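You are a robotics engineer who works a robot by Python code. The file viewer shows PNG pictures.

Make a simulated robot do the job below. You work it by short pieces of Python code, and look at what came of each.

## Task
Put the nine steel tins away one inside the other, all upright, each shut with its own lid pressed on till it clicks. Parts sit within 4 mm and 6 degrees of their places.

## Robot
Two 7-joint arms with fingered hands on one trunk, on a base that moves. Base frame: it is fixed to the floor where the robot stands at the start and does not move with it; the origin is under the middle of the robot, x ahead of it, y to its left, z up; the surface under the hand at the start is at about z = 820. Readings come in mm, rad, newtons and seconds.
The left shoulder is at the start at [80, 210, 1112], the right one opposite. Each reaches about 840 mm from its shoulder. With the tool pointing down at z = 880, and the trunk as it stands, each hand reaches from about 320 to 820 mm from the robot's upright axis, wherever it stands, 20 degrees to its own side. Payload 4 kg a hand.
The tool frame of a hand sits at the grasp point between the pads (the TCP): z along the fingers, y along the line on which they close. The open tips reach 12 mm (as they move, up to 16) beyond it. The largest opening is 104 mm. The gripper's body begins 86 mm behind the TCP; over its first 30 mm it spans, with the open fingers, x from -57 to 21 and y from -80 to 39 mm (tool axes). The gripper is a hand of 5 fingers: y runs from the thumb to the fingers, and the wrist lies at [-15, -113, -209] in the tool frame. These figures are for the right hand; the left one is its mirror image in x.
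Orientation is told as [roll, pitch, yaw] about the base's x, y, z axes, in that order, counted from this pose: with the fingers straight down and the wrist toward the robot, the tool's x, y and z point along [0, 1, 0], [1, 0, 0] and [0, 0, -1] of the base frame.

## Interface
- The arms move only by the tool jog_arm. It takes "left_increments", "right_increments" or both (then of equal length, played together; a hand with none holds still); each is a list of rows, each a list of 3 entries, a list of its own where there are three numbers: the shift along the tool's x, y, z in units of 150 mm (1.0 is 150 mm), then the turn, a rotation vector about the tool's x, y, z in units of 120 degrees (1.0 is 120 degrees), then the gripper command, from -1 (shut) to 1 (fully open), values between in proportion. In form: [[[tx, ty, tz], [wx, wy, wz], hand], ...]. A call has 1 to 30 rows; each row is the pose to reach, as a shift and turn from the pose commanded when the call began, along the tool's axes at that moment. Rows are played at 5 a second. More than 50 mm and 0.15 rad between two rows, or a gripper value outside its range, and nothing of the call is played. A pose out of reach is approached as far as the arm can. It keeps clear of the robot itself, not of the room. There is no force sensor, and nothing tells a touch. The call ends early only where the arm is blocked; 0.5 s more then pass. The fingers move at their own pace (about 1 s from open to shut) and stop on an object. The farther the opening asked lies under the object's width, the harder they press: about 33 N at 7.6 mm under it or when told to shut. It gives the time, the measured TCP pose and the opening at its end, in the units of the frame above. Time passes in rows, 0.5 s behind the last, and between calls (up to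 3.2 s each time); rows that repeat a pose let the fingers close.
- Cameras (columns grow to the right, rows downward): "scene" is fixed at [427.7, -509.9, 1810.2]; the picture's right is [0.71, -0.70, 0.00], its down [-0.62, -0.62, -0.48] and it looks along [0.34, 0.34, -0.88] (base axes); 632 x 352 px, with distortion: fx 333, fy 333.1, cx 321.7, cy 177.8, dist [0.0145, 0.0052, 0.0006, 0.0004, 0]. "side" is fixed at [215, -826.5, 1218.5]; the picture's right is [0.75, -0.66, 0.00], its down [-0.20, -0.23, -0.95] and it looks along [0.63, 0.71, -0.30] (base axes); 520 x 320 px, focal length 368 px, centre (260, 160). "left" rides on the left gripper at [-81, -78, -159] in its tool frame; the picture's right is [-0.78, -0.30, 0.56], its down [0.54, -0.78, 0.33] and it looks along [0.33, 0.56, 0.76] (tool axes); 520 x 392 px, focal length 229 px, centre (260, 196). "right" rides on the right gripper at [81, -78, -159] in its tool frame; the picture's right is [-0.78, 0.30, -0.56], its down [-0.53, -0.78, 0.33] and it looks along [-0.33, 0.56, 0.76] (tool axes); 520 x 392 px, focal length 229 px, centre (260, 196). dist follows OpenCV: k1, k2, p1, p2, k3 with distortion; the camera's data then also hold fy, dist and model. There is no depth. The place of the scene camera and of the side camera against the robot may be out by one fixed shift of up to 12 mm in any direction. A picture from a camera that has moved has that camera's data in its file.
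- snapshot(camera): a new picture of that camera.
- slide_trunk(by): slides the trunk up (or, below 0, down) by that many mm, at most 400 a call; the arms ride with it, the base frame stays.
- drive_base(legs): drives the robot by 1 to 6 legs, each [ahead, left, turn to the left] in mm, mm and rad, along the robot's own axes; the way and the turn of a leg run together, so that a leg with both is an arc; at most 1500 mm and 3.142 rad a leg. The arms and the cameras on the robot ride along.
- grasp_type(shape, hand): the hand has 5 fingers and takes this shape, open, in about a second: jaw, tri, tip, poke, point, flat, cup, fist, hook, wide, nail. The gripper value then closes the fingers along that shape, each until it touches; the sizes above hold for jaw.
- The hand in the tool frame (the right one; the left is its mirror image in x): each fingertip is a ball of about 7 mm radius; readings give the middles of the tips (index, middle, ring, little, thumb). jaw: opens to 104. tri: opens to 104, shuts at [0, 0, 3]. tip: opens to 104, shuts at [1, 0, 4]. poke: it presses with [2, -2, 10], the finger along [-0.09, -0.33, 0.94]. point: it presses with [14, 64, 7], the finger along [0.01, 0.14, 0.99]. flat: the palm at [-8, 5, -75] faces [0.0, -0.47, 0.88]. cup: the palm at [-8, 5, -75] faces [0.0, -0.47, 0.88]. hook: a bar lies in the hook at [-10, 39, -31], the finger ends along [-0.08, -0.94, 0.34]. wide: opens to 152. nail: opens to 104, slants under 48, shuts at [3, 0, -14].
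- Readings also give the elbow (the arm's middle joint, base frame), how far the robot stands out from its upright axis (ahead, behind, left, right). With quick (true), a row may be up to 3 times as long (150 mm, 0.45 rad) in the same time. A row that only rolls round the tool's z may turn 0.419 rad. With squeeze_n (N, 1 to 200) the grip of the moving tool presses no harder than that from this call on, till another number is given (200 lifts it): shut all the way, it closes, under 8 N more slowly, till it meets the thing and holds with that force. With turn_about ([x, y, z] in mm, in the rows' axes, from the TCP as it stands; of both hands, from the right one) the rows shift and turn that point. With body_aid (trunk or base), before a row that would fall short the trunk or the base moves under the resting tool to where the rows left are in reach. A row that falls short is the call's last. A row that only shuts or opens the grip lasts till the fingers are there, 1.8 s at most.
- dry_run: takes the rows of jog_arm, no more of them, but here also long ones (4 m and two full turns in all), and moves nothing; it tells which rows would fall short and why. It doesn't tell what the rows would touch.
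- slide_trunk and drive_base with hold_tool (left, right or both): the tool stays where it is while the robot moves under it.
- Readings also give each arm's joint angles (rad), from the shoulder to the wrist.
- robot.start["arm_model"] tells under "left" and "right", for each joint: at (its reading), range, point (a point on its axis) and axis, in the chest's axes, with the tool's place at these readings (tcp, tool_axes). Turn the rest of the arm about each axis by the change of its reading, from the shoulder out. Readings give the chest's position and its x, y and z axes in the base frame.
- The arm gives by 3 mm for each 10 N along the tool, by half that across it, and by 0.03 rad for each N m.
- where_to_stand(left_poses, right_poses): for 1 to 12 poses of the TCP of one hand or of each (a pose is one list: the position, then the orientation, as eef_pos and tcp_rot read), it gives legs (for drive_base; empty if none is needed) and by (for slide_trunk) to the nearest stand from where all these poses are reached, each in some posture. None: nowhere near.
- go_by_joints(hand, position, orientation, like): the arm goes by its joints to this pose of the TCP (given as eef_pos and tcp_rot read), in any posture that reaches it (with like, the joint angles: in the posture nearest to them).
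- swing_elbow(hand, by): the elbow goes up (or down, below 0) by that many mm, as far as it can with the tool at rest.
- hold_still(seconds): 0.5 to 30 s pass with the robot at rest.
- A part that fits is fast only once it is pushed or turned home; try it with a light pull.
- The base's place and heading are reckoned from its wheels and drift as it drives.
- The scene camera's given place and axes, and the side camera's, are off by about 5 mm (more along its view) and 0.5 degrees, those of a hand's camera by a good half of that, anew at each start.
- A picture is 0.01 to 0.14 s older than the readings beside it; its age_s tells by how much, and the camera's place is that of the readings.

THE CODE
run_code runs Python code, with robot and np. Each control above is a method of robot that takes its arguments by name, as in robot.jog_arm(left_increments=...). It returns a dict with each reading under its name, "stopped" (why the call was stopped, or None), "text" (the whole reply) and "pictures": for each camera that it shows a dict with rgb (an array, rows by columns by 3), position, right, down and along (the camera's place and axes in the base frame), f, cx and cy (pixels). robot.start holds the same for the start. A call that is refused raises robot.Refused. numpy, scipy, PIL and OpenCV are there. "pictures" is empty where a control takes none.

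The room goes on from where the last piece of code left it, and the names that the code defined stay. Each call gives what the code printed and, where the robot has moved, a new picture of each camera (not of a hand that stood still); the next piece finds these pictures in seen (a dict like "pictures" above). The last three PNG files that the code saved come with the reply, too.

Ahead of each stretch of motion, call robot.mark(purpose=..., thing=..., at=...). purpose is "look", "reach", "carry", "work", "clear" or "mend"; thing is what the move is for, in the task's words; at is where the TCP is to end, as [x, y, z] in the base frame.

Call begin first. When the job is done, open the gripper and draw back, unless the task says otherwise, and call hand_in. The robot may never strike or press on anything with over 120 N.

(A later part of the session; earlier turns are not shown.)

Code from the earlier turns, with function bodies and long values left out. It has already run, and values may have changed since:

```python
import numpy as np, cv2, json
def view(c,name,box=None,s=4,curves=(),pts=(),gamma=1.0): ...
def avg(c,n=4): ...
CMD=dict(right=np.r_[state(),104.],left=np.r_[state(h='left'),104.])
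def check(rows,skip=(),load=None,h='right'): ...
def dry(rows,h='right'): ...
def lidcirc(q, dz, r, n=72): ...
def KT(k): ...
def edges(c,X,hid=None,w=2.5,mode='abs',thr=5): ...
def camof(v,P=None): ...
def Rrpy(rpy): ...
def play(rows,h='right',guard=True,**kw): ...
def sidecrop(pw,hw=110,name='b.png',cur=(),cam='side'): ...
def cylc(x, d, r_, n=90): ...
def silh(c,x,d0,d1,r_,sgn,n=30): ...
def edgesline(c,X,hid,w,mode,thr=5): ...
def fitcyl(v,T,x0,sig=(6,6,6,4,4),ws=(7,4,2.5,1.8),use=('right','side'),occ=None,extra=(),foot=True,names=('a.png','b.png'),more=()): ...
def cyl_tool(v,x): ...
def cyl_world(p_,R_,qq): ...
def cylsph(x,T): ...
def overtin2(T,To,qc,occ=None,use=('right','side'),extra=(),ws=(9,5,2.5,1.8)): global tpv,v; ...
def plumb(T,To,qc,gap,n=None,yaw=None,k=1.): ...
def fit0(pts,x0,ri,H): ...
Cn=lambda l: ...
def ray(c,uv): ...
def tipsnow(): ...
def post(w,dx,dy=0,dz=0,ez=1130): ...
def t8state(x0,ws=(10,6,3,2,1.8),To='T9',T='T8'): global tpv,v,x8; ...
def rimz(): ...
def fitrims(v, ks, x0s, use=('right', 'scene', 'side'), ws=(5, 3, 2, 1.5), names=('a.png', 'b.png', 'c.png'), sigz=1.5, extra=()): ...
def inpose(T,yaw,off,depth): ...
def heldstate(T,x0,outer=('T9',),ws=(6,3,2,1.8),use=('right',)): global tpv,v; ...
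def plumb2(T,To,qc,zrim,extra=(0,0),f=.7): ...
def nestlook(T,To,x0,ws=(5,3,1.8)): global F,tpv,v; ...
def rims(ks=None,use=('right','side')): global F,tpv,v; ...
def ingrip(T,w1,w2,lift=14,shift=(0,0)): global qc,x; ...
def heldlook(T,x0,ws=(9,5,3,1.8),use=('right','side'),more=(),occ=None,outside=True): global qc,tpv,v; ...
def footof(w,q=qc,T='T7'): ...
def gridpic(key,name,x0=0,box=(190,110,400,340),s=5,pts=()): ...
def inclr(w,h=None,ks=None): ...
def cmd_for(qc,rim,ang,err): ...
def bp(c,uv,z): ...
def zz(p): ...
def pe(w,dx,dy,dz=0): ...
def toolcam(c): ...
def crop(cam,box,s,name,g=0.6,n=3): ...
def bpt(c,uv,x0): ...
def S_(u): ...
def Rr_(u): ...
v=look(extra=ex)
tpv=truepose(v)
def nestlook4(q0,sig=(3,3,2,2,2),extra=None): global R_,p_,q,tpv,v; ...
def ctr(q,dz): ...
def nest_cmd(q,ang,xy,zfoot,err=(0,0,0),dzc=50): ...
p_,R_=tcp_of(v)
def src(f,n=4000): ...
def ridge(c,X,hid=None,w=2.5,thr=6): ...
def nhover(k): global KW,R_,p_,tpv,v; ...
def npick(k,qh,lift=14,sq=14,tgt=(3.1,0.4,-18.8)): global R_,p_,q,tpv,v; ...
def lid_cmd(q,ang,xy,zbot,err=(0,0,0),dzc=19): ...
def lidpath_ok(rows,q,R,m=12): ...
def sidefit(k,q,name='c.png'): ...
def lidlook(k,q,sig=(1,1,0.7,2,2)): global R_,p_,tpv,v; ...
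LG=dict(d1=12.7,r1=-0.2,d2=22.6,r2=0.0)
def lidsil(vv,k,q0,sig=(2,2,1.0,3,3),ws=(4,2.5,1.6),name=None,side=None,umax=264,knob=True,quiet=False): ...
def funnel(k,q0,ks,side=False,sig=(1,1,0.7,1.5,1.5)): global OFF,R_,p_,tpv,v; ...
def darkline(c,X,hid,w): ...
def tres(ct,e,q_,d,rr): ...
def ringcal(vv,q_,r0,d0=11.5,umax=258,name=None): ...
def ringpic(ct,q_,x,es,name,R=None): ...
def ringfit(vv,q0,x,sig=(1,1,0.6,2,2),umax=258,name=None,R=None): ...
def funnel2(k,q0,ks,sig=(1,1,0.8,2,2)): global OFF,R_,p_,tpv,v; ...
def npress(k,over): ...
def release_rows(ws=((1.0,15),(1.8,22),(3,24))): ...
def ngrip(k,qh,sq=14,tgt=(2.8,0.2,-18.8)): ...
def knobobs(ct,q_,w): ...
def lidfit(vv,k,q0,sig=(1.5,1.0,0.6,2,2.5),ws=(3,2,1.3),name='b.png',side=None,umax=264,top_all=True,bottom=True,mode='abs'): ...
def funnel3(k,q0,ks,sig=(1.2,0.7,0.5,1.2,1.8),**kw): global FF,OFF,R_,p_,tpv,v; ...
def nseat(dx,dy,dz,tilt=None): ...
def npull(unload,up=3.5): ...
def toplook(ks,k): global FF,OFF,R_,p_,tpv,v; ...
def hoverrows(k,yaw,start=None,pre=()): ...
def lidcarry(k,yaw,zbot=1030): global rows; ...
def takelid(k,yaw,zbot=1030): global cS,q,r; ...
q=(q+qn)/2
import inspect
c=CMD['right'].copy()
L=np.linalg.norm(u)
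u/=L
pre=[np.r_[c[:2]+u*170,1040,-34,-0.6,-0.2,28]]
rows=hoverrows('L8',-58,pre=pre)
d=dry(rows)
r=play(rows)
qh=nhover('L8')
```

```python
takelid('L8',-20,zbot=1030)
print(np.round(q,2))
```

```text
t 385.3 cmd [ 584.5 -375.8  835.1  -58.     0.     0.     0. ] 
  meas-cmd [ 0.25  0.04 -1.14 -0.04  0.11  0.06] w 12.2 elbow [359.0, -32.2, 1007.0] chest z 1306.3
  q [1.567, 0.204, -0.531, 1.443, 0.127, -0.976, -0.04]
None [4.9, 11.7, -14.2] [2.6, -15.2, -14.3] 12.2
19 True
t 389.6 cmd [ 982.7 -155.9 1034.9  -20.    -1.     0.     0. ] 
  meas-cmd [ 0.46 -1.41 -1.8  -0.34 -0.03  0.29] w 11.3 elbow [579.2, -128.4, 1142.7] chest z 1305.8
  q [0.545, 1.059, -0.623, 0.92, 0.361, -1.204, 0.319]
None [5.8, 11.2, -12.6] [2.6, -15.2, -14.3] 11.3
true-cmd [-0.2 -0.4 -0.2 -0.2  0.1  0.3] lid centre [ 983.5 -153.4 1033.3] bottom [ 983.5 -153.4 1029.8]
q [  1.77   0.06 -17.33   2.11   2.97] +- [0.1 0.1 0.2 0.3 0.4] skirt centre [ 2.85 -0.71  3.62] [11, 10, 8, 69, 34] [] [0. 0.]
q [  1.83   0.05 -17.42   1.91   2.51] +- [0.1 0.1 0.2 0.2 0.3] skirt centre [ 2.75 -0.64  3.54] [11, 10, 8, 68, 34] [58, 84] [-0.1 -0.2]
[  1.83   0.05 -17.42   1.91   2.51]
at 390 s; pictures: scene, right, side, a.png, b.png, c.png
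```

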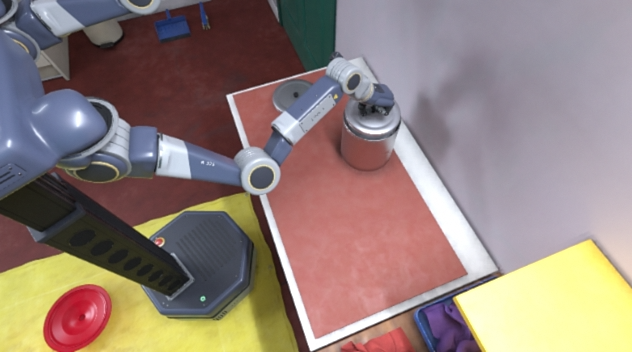

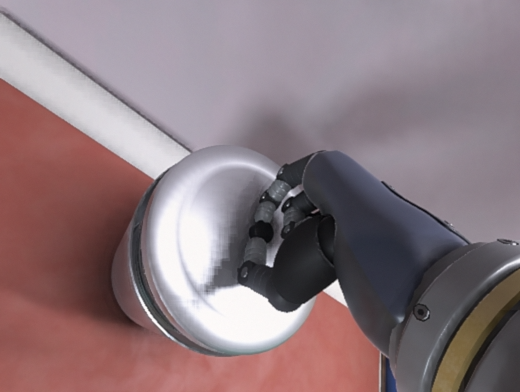

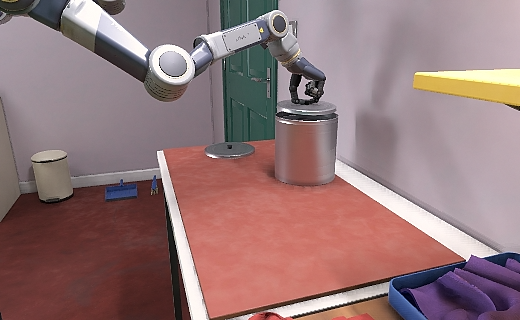

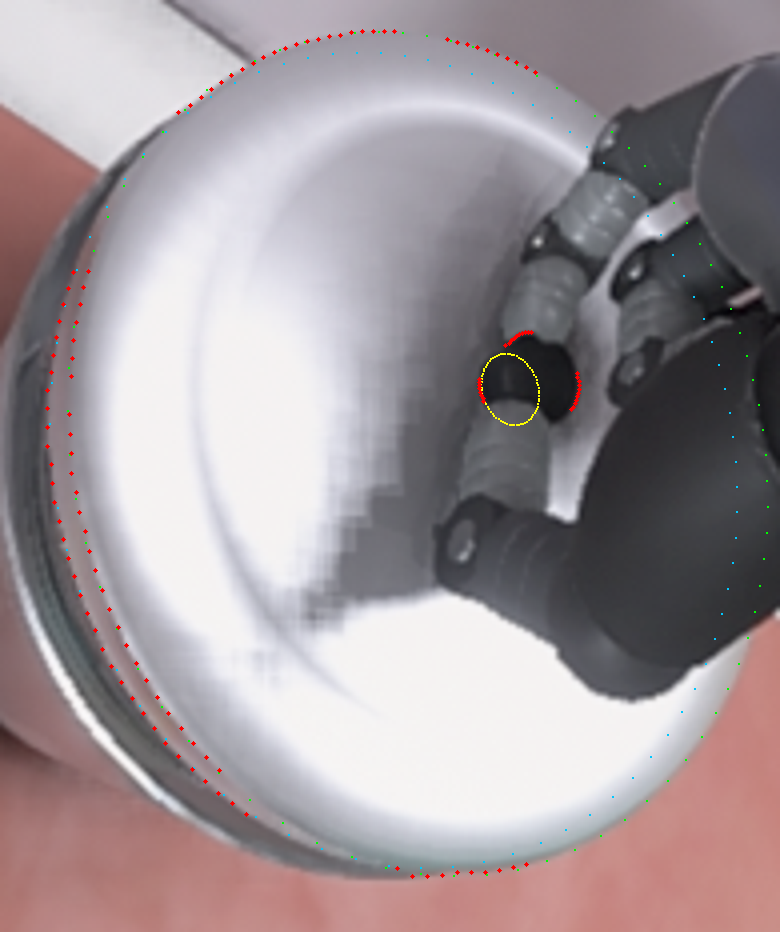

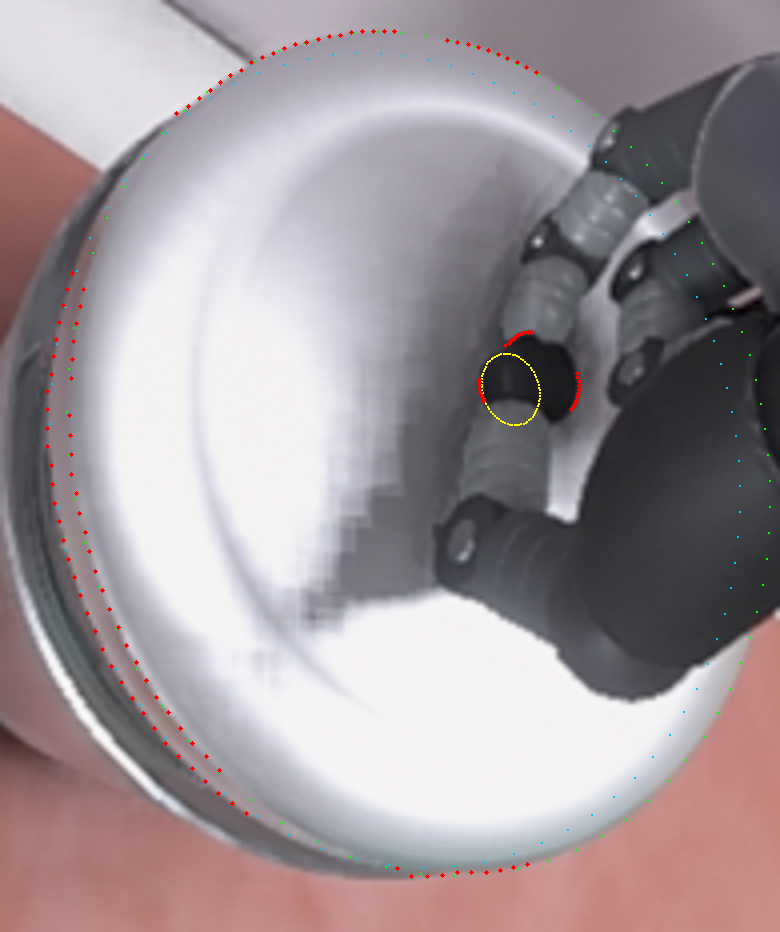

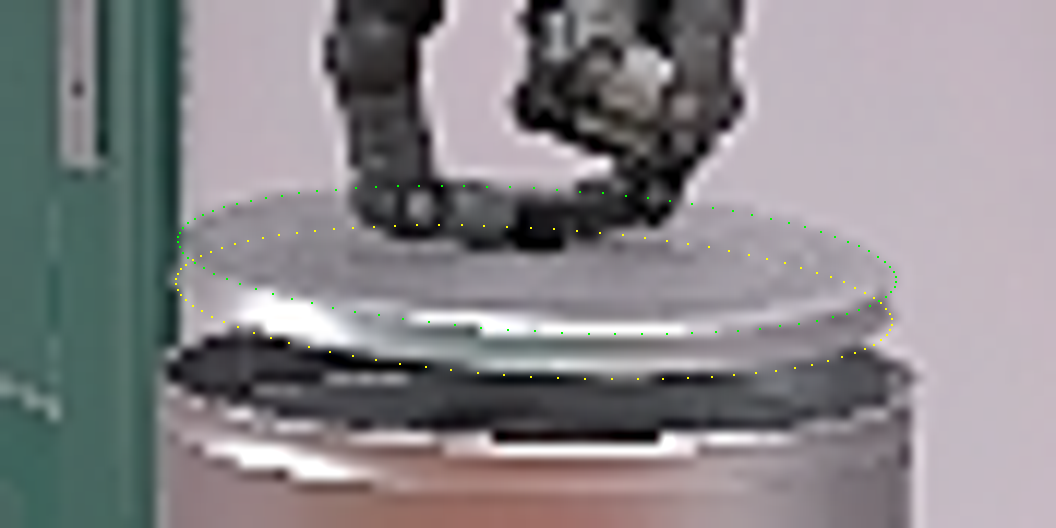

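```python
c=CMD['right'].copy()
w3=lid_cmd(q,(-20,-q[3],-q[4]),np.array([982.3,-153.25]),1016.5,err=tpv[:3]-c[:3]+np.array([0.3,0.3,0]),dzc=21)
print(np.round(w3,2))
rows=[]
for s,sx in ((0.06,0.4),(0.25,0.85),(0.55,1),(0.85,1),(1,1)):
    b=c+(w3-c)*sx; b[2]=c[2]+(w3[2]-c[2])*s; rows.append(b)
r=play(np.array(rows))
print(r['stopped'],r['right_fingertips'][0],r['right_fingertips'][4],r['right_width'])
qn=funnel3('L8',q,['T9'])
print(np.round(qn,2)); sidefit('L8',qn)
```

```text
[ 981.85 -155.8  1021.9   -20.     -1.91   -2.51    0.  ]
t 391.7 cmd [ 981.8 -155.8 1021.9  -20.    -1.9   -2.5    0. ] 
  meas-cmd [-1.15 -2.4  -1.6   0.07 -0.33  0.27] w 11.3 elbow [575.1, -129.4, 1139.5] chest z 1305.8
  q [0.555, 1.033, -0.675, 0.942, 0.326, -1.178, 0.346]
None [5.8, 11.2, -12.6] [2.6, -15.2, -14.3] 11.3
q [  1.75   0.01 -17.31   2.31   3.78] +- [0.1 0.1 0.2 0.3 0.4] skirt centre [ 3.14 -0.84  3.62] [11, 10, 8, 71, 36] [] [0. 0.]
T9 [ 983.02 -153.44 1012.22] +- [0.27 0.11 0.25] [('right', 24)]
true-cmd [-2.  -0.5  0.2  0.  -0.2  0.2] frame off [-0.88 -0.34  0.02]
skirt - tin [-2.12  0.19] by old q [-2.07 -0.24] bottom - rim 19.92 world tilt [0.3 1.5]
[  1.75   0.01 -17.31   2.31   3.78]
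at 392 s; pictures: scene, right, side, b.png, a.png, c.png
```

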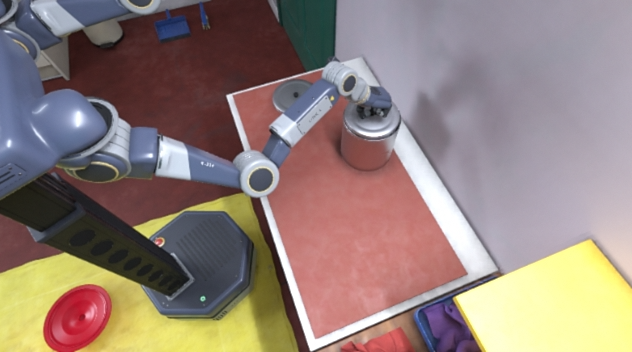

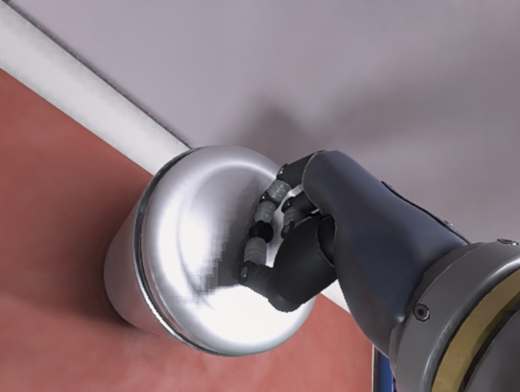

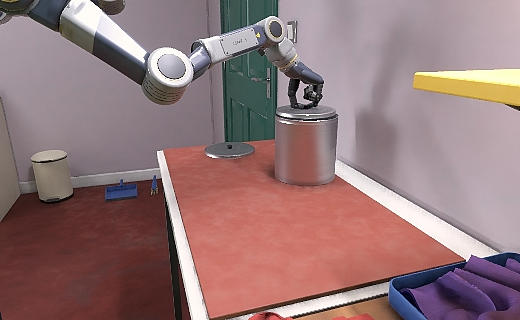

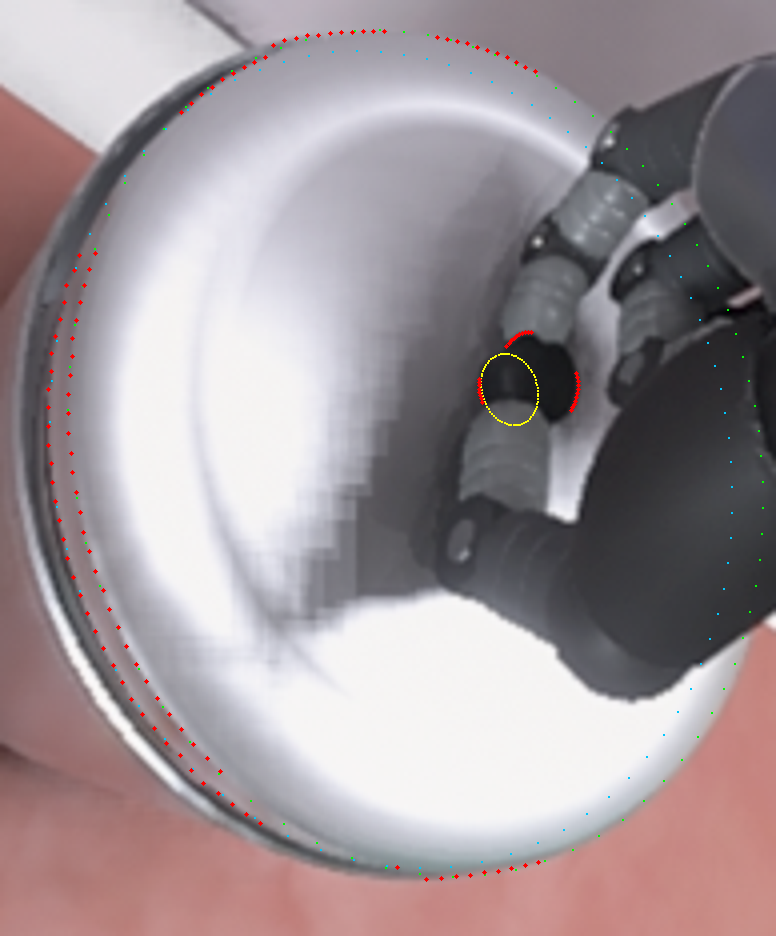

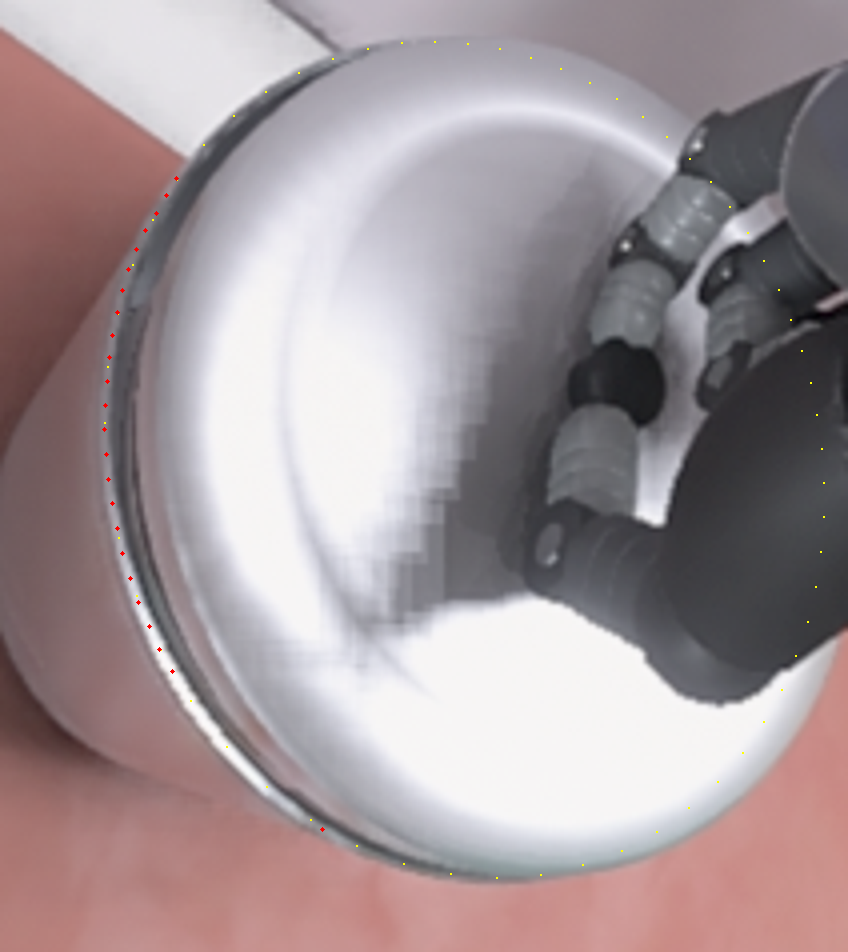

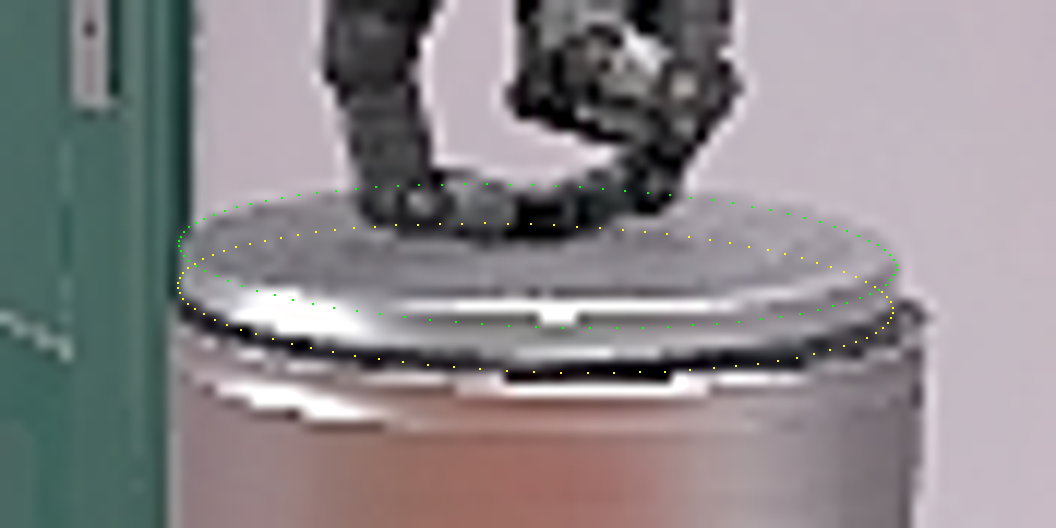

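```python
cS=camof(dict(cam='side',c=avg('side',4)))
q2=lidfit(v,'L8',qn,side=cS,name='b.png')
cen=p_+R_@ctr(q2,21); ax=R_@(ctr(q2,100)-ctr(q2,0))
print(np.round(q2,2),'centre in view',np.round(cen,2),'tilt',np.round(np.degrees(ax[:2]/100),2))
sidefit('L8',q2)
```

```text
q [  1.69  -0.02 -17.21   2.22   4.12] +- [0.1 0.1 0.2 0.2 0.3] skirt centre [ 3.2  -0.83  3.72] [11, 10, 8, 69, 36] [57, 83] [ 0.4 -0.1]
[  1.69  -0.02 -17.21   2.22   4.12] centre in view [ 980.23 -153.15 1018.25] tilt [0.54 1.78]
at 392 s; pictures: b.png, c.png
```

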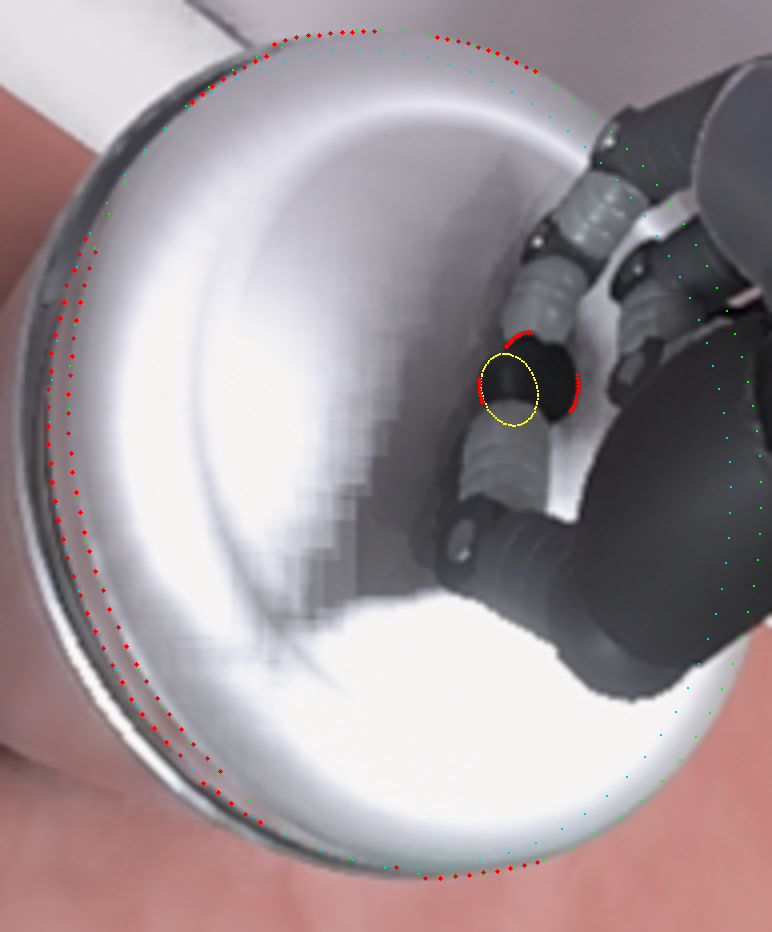

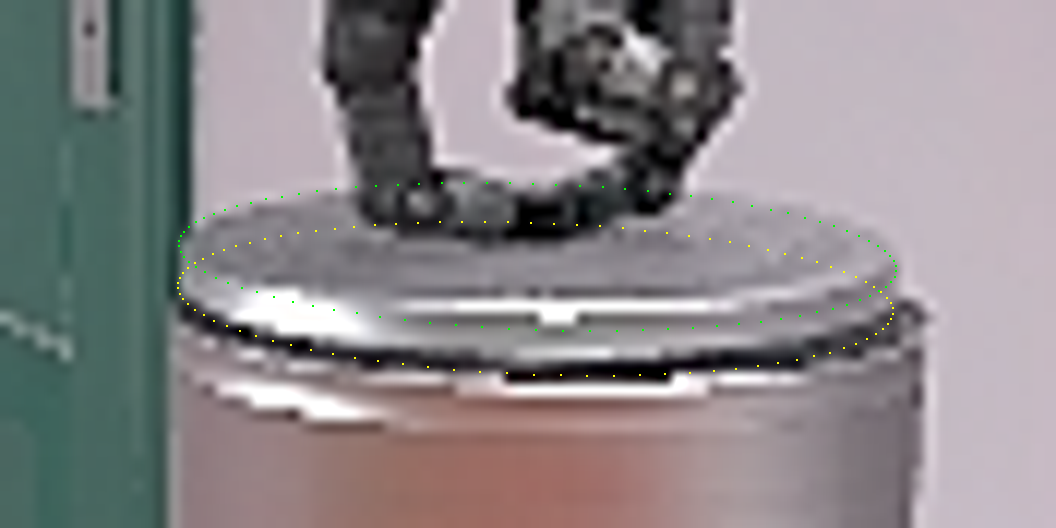

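```python
cen=p_+R_@ctr(q,21); ax=R_@(ctr(q,100)-ctr(q,0))
print(np.round(q,2),'centre in view',np.round(cen,2),'tilt',np.round(np.degrees(ax[:2]/100),2))
sidefit('L8',q)
print(src(lidfit))
```

```text
[  1.83   0.05 -17.42   1.91   2.51] centre in view [ 980.25 -153.63 1018.45] tilt [0.28 0.16]

12: camof dict 'right' toolcam vv 'c' [] () ('cam', 'c') () () =ct MEAN k [] 2 [] =R np array q0 float () =q0 q0 copy () =q_ tcp_of vv () =P_ =RR np zeros 2 () =sh 
13: LG 'd1' [] R LG 'r1' [] + LG 'd2' [] R LG 'r2' [] + =A 
14: ws =w 
15: knobobs ct q_, w () =obs len obs () =nk =so_ 
16: A d rr =d =rr proj ct lidcirc q_ d rr 180 () () =PP =d =rr 
17: enumerate A () =i =d =rr 
18: np array PP i [] a b =a =b cv2 pointPolygonTest PP 1 i - [] astype np float32 () float a () float b () True () =b =a () =ins 
19: PP i [] None None 0 [] umax > =hid 
20: i 0 bool(==) hid ins -0.8 > ins 2.5 < top_all | & |= =hid 
21: hid ins -2.5 > bottom | |= =hid 
22: edges ct lidcirc q_ d rr 180 () hid i 0 bool(==) w min w 1.6 () mode 6 () =e 
23: len e () 3 bool(>) obs append e d rr i 0 bool(==) 0.5 0.7 () 
24: side 
25: A d rr =d =rr proj side P_ lidcirc q_ d rr 160 () RR T @ + () =PS =d =rr 
26: enumerate A () =i =d =rr 
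27: np array PS i [] a b =a =b cv2 pointPolygonTest PS 1 i - [] astype np float32 () float a () float b () True () =b =a () =ins 
28: ins -0.5 > np abs PS i [] None None 0 [] PS i [] None None 0 [] mean () - () 19 i 0 == * < | =hid 
29: edges side P_ lidcirc q_ d rr 160 () RR T @ + hid 1.2 'abs' 7 () =e 
30: len e () 3 bool(>) so_ append e d rr () 
31: P_ RR ct obs q0 side sig so_ <code object res at 0x55a630223990, file "code222", line 31> =res 
37: least_squares res np r_ q_, sh [] 0.001 + 'soft_l1' 0.8 ('loss', 'f_scale') () =so so x None 5 [:] =q_ so x 5 None [:] =sh 
38: print 'q' np round q_ 2 () '+-' np round np sqrt np diag np linalg inv so jac T so jac @ () () () None 5 [:] 1 () 'skirt centre' np round ctr q_ 21 () 2 () obs o =o len o 0 [] () =o so_ o =o len o 0 [] () =o np round sh 1 () () 
39: name ringpic ct q_ (10.5, 7.3) obs o =o o 0 [] =o name, R () 
40: q_ return_v =rr =d =b =a =rr =d =b =a =o =o =o 
32: p None 5 [:] q0 - np array sig () / p 5 None [:] 0.35 / obs e d rr sg =e, d =rr, sg tres ct e, p None 5 [:] d, rr () sg / min 1 np sqrt 20 len e () / () () * =sg =rr =d =e + =o 
33: so_ =e, d =rr 
34: proj side P_ lidcirc p None 5 [:] d, rr 720 () RR T @ + () p 5 None [:] + =pp, e None None None [] pp None [] - 2 ** sum 2 () argmin 1 () =j, pp j 1 + 720 % [] pp, j 1 - [] - =t, t np linalg norm t 1 ('axis',) () None None None [] /= =t 
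35: e, pp j [] - =dd, o append dd None None 0 [] t None None 1 [] * dd None None 1 [] t None None 0 [] * - 0.6 / min 1 np sqrt 15 len e () / () () * () 
36: np concatenate o () return_v =sg =rr =d =e
None
at 392 s; pictures: c.png
```

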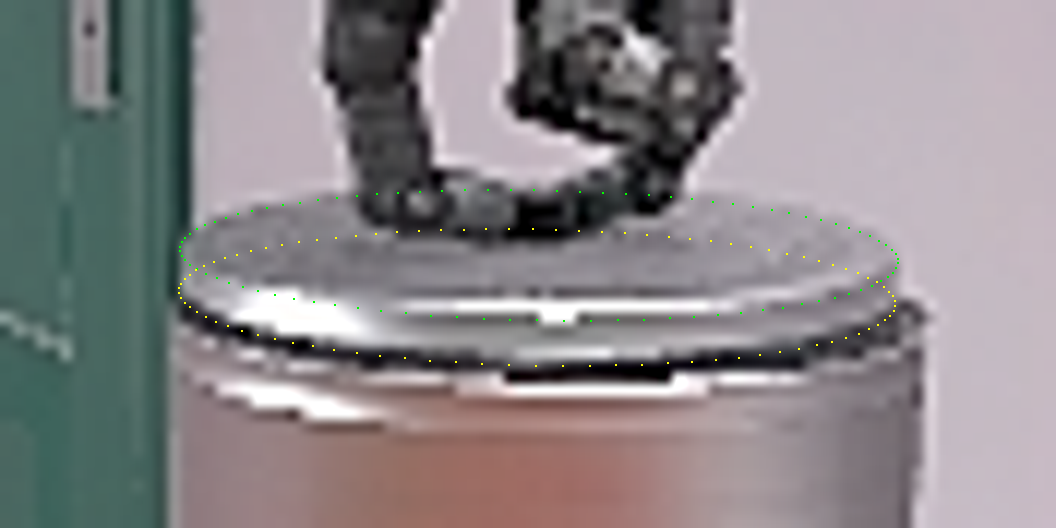

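```python
r=nseat(1.7,0.0,18.3)
qn=funnel3('L8',q,['T9'],sig=(0.7,0.5,0.4,0.6,0.6))
cen=p_+R_@ctr(qn,21); print('centre in view',np.round(cen,2))
print(np.round(qn,2)); sidefit('L8',qn)
```

```text
t 393.8 cmd [ 983.5 -155.8 1003.6  -20.    -1.9   -2.5    0. ] 
  meas-cmd [ 0.35 -1.6  -1.8   0.07 -0.33  0.27] w 11.3 elbow [572.9, -126.1, 1133.0] chest z 1305.8
  q [0.545, 1.012, -0.677, 0.908, 0.314, -1.127, 0.347]
None [5.8, 11.2, -12.6] [2.6, -15.2, -14.3] 11.3
q [  1.9    0.07 -16.96   1.46   2.66] +- [0.1 0.1 0.2 0.3 0.3] skirt centre [ 2.87 -0.46  4.01] [11, 10, 8, 75, 32] [] [0. 0.]
T9 [ 983.97 -152.65 1012.19] +- [0.2  0.14 0.22] [('right', 66)]
true-cmd [-0.3  0.5 -0.5  0.2 -0.3  0.2] frame off [ 0.07  0.45 -0.01]
skirt - tin [ 0.61 -0.01] by old q [ 0.39 -0.04] bottom - rim 0.6 world tilt [0.8 0.1]
centre in view [ 983.88 -152.61  998.99]
[  1.9    0.07 -16.96   1.46   2.66]
at 394 s; pictures: scene, right, side, b.png, a.png, c.png
```

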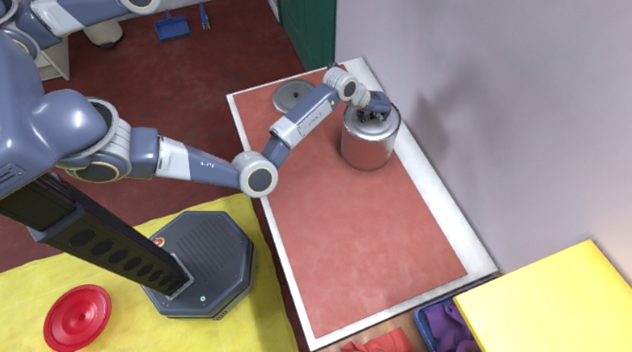

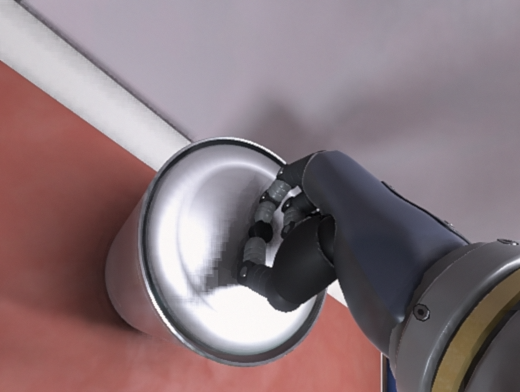

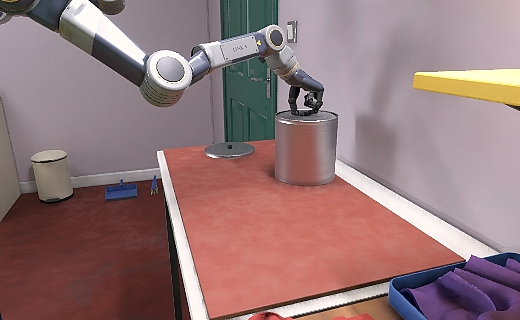

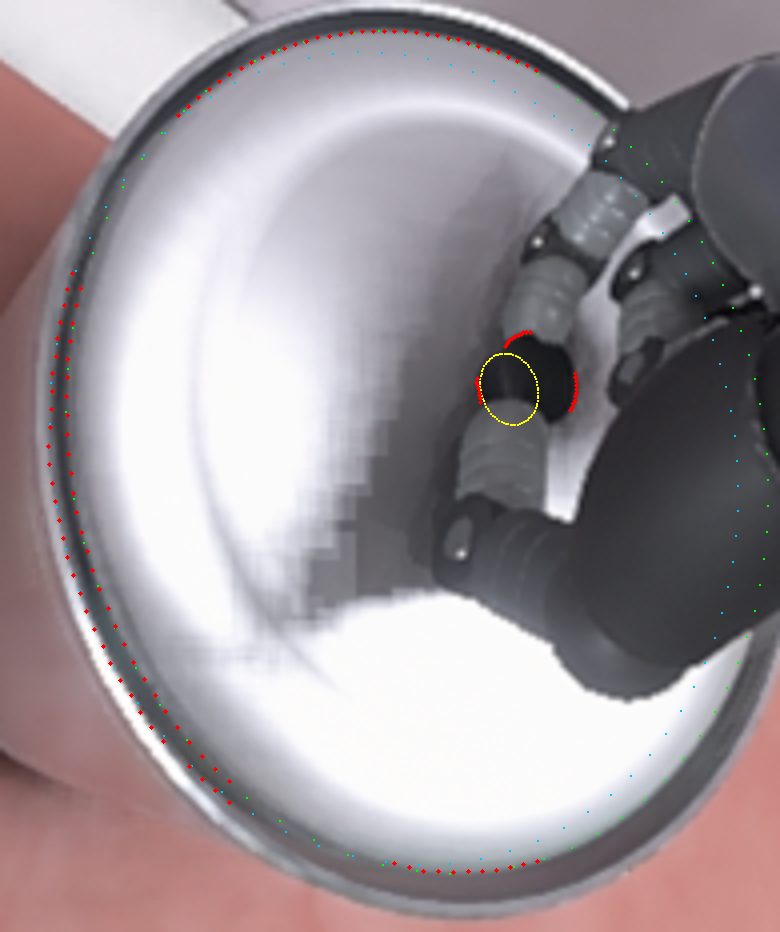

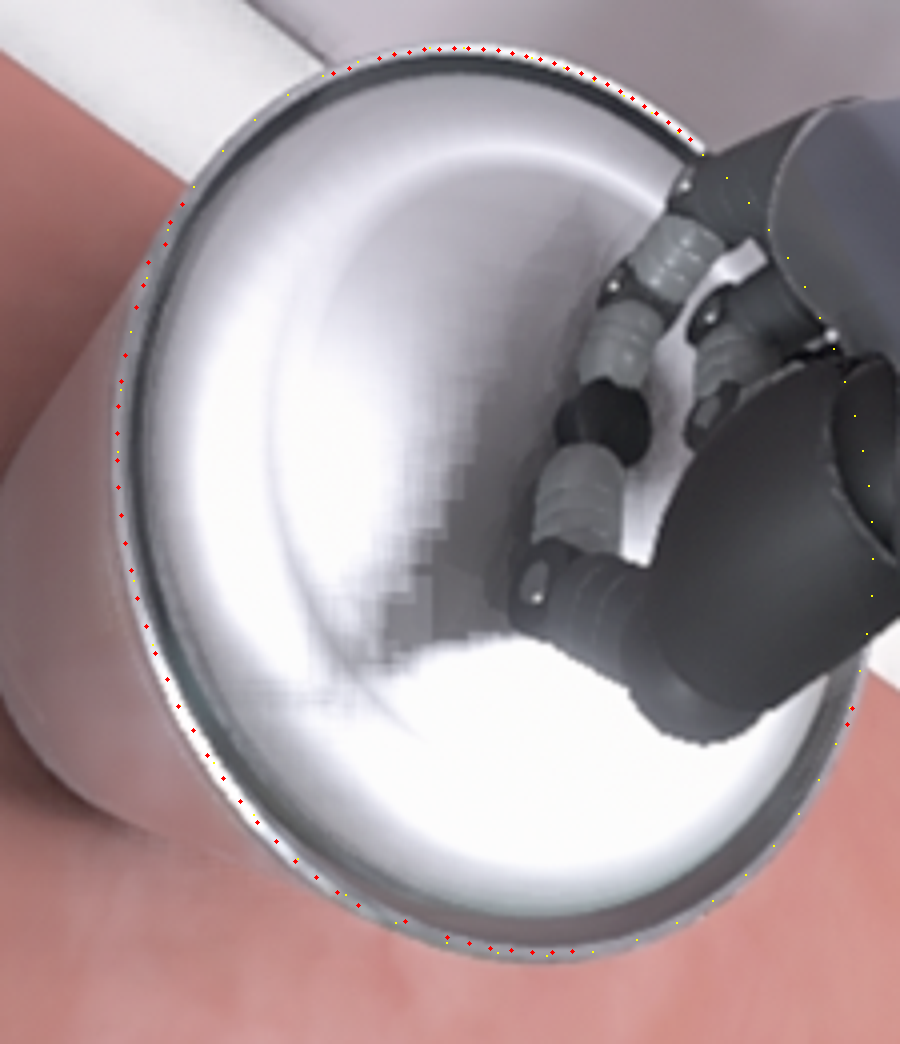

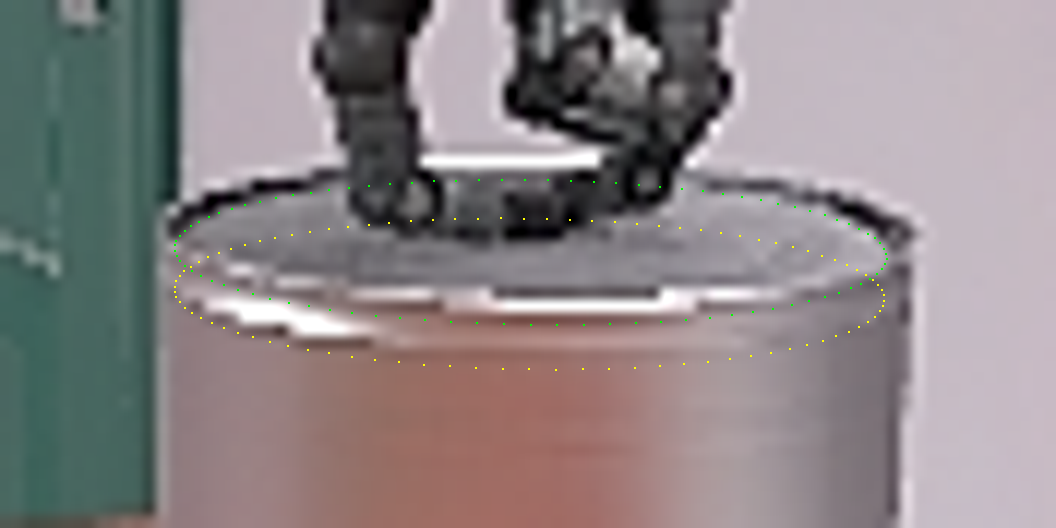

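```python
r=nseat(-1.1,-0.4,5.2)
qn=funnel3('L8',qn,['T9'],sig=(0.7,0.5,0.4,0.6,0.6),bottom=False)
cen=p_+R_@ctr(qn,21); print('centre in view',np.round(cen,2))
print(np.round(qn,2))
```

```text
t 394.8 cmd [ 982.4 -156.2  998.4  -20.    -1.9   -2.5    0. ] 
  meas-cmd [-0.25 -1.6  -0.5   0.08 -0.16  0.33] w 11.2 elbow [572.7, -126.1, 1128.6] chest z 1305.8
  q [0.546, 1.004, -0.679, 0.904, 0.311, -1.119, 0.346]
None [5.8, 11.9, -13.9] [5.5, -14.9, -15.1] 11.2
q [  3.14  -0.66 -17.22   0.19   1.07] +- [0.1 0.1 0.2 0.3 0.4] skirt centre [ 3.53 -0.73  3.78] [12, 10, 7, 72] [] [0. 0.]
T9 [ 983.76 -152.74 1012.12] +- [0.2  0.16 0.24] [('right', 69)]
true-cmd [-0.4  0.   0.2  0.2 -0.2  0.2] frame off [-0.14  0.36 -0.08]
skirt - tin [-0.43 -0.11] by old q [-0.4  -0.83] bottom - rim -3.69 world tilt [ 1.4 -1.9]
centre in view [ 982.63 -152.8   994.63]
[  3.14  -0.66 -17.22   0.19   1.07]
at 395 s; pictures: scene, right, side, b.png, a.png
```

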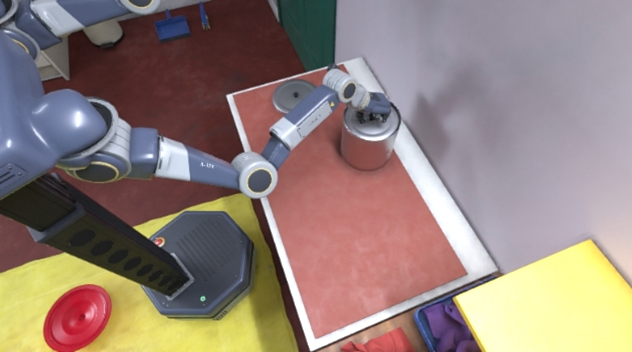

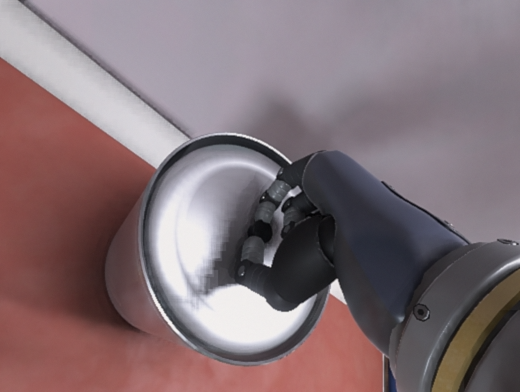

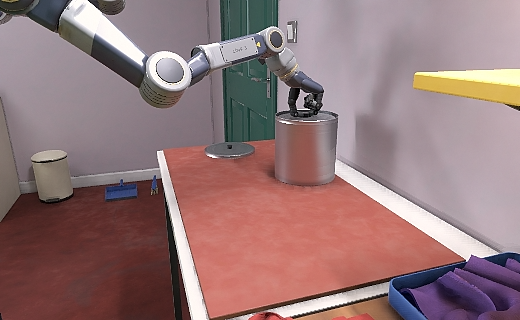

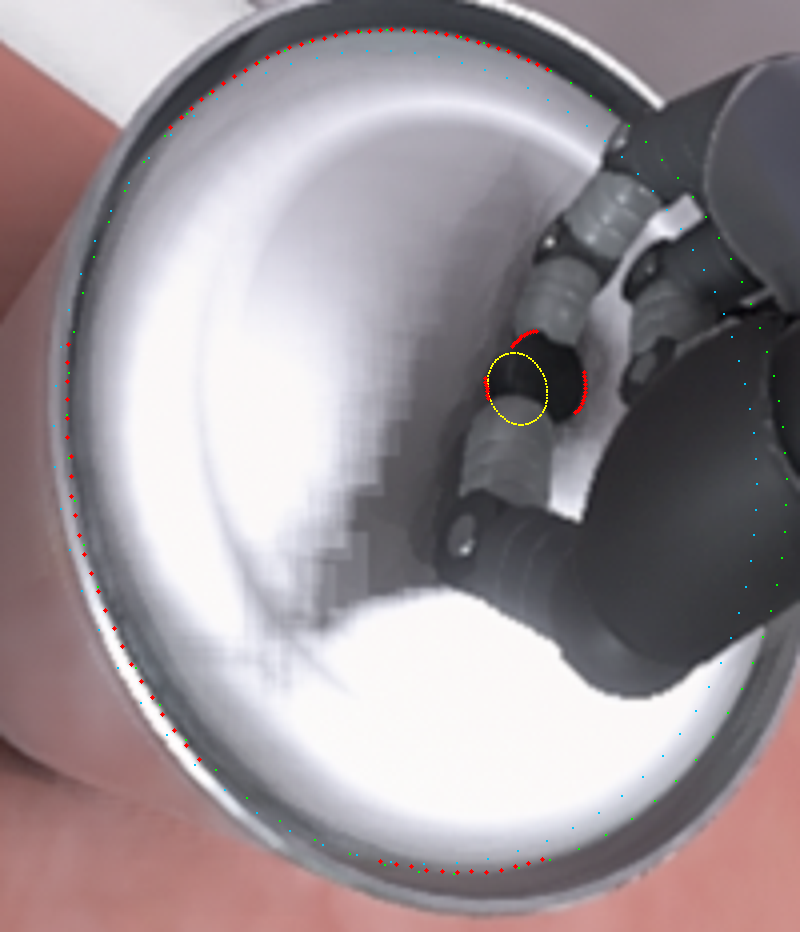

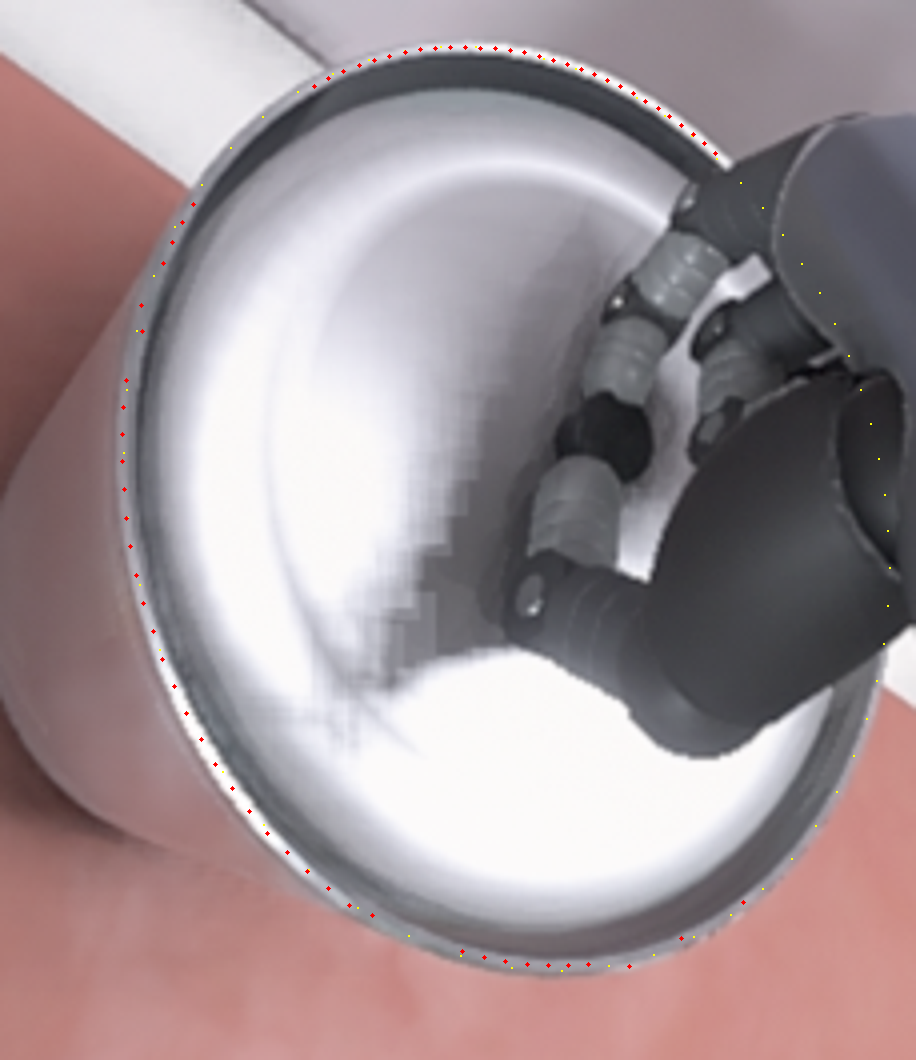

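```python
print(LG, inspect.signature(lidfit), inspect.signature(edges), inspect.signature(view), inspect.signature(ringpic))
print(src(sidefit)); print(src(knobobs)); print(src(tres)); print(src(lidcirc)); print(src(ringpic))
sidefit('L8',qn)
```

```text
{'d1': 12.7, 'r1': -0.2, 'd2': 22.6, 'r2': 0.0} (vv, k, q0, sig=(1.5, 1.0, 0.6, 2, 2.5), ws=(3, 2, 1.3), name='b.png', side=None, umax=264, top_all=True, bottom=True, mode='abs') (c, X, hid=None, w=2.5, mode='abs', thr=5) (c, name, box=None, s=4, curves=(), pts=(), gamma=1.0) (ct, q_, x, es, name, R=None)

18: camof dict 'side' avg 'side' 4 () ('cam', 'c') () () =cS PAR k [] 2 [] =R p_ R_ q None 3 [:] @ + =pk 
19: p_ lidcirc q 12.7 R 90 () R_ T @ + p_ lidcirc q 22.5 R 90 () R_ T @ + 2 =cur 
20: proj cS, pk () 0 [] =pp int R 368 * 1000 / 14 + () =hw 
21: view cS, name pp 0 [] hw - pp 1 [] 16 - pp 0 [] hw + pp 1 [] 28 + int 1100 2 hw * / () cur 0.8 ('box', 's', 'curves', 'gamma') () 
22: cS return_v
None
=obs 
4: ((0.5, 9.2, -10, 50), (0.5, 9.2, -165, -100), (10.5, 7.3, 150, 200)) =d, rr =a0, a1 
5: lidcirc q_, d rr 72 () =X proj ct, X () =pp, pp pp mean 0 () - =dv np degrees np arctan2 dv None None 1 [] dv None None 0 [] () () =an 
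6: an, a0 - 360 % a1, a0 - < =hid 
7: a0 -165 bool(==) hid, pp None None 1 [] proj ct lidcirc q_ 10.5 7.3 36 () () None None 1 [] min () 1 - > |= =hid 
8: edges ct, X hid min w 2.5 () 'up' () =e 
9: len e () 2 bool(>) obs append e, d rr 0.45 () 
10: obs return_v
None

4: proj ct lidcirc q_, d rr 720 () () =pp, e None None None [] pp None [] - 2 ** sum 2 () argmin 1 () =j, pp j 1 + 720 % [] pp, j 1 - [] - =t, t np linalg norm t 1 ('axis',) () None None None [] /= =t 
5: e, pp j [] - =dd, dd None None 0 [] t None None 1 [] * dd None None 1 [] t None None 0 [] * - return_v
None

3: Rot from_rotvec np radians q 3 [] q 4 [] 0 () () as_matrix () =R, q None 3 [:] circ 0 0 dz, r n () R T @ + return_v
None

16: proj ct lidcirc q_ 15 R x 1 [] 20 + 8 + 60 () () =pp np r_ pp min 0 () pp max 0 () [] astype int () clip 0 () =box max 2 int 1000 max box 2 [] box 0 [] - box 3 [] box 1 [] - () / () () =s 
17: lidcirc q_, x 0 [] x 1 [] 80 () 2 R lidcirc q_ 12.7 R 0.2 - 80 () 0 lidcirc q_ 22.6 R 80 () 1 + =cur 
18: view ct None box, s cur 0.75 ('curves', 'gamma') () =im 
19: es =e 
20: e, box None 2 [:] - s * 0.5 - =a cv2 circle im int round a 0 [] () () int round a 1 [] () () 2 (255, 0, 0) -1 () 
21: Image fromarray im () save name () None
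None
at 395 s; pictures: c.png
```

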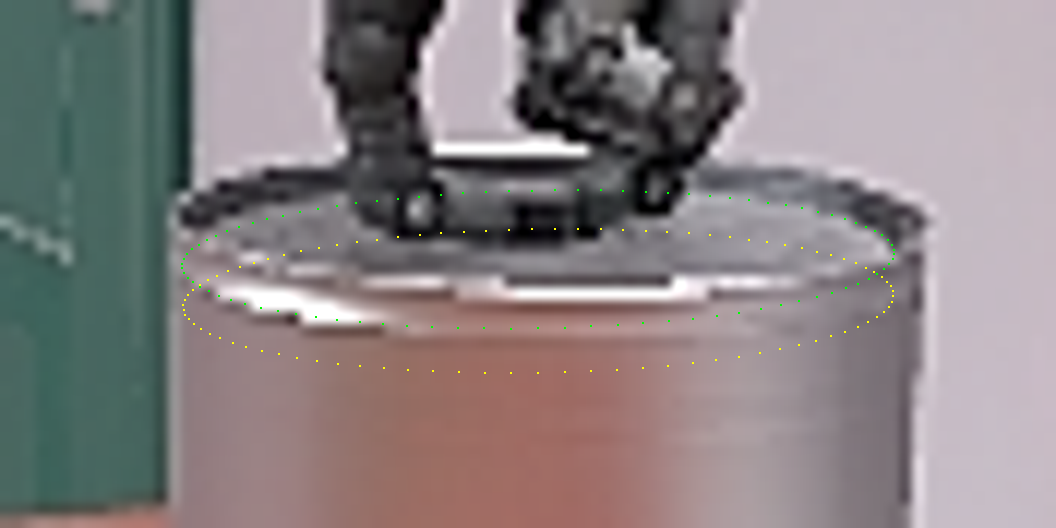

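```python
print(src(edges))
q_free=np.array([1.9,0.07,-16.96,1.46,2.66])
for mode in ['down','up']:
    try:
        qq=lidfit(v,'L8',np.array([2.6,-0.3,-17.2,1.0,2.6]),sig=(1.2,0.8,0.6,1.5,1.5),bottom=False,mode=mode,name='a.png' if mode=='down' else 'b.png')
        cen=p_+R_@ctr(qq,21); bot=p_+R_@ctr(qq,23.3); ax=R_@(ctr(qq,100)-ctr(qq,0))
        print(mode,np.round(qq,2),np.round(cen,2),'bottom-rim',round(bot[2]-996.1,2),np.round(np.degrees(ax[:2]/100),2))
    except Exception as e: print(mode,e)
```

```text
2: c 'rgb' [] astype float () =img, X c 'position' [] - camR c () 2 [] @ =q 
3: q 20 < any () np zeros (0, 2) () return_v 
4: proj c, X () =p np roll p -1 0 () np roll p 1 0 () - =t, t np linalg norm t 1 ('axis',) () None None None [] /= =t np c_ t None None 1 [] t None None 0 [] [] =n 
5: n np sign n, p p mean 0 () - * sum 1 () () None None None [] *= =n 
6: p None None 0 [] 4 > p None None 0 [] img shape 1 [] 4 - < & p None None 1 [] 4 > & p None None 1 [] img shape 0 [] 4 - < & =ok 
7: hid ok, hid &= =ok 
8: np arange w 0.5 - w 0.51 + 0.1 () =s np where ok () 0 [] =I 
9: len I () 0 bool(==) np zeros (0, 2) () return_v 
10: p, I None None [] s None None None None None [] n, I None None [] * + np array (-0.8, 0, 0.8) () None None None None None [] t, I None None [] * + 0.5 - =Q 
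11: np stack range 3 () ch =ch map_coordinates img Ellipsis ch [] Q (Ellipsis, 1) [] Q (Ellipsis, 0) [] 1 'nearest' ('order', 'mode') () mean 2 () =ch -1 () =pr_ 
12: mode 'chroma' bool(==) 
13: pr_ (Ellipsis, 0) [] pr_ Ellipsis 1 None [] mean -1 () - pr_ mean -1 () 15 + / 150 * =ch, ch None None 10 None [] ch None None None -10 [] - =G 7 =thr 
15: pr_ None None 10 None [] pr_ None None None -10 [] - =d np linalg norm d 2 ('axis',) () 1.73 / d mean 2 () d mean 2 () ('abs', 'up', 'down') mode [] =G 
16: s 5 -5 [:] =ss =out 
17: zip I G () =i =g_ 
18: g_ np exp -0.5 ss w / 2 ** * () * argmax () =j 
19: g_ j [] thr bool(<) j 2 bool(<) j len g_ () 3 - bool(>) 
20: max 0 j 7 - () min len g_ () j 8 + () =hi =lo np maximum g_ lo hi [:] 0.6 g_ j [] * - 0 () =ww 
21: out append p i [] n i [] ww ss lo hi [:] @ * ww sum () / + () 
22: np array out () reshape -1 2 () return_v =ch
None
q [  2.5    0.12 -16.66   1.13   2.41] +- [0.1 0.1 0.2 0.3 0.4] skirt centre [ 3.38 -0.3   4.32] [11, 10, 8, 71] [] [0. 0.]
down [  2.5    0.12 -16.66   1.13   2.41] [ 982.99 -153.12  994.11] bottom-rim -4.29 [ 0.96 -0.27]
q [  3.67  -1.27 -18.86   3.92   2.76] +- [0.2 0.2 0.5 1.7 1.1] skirt centre [ 4.68 -2.71  2.07] [11, 11, 7, 31] [] [0. 0.]
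up [  3.67  -1.27 -18.86   3.92   2.76] [ 981.12 -150.97  996.21] bottom-rim -2.19 [-1.54  1.  ]
at 395 s; pictures: a.png, b.png
```

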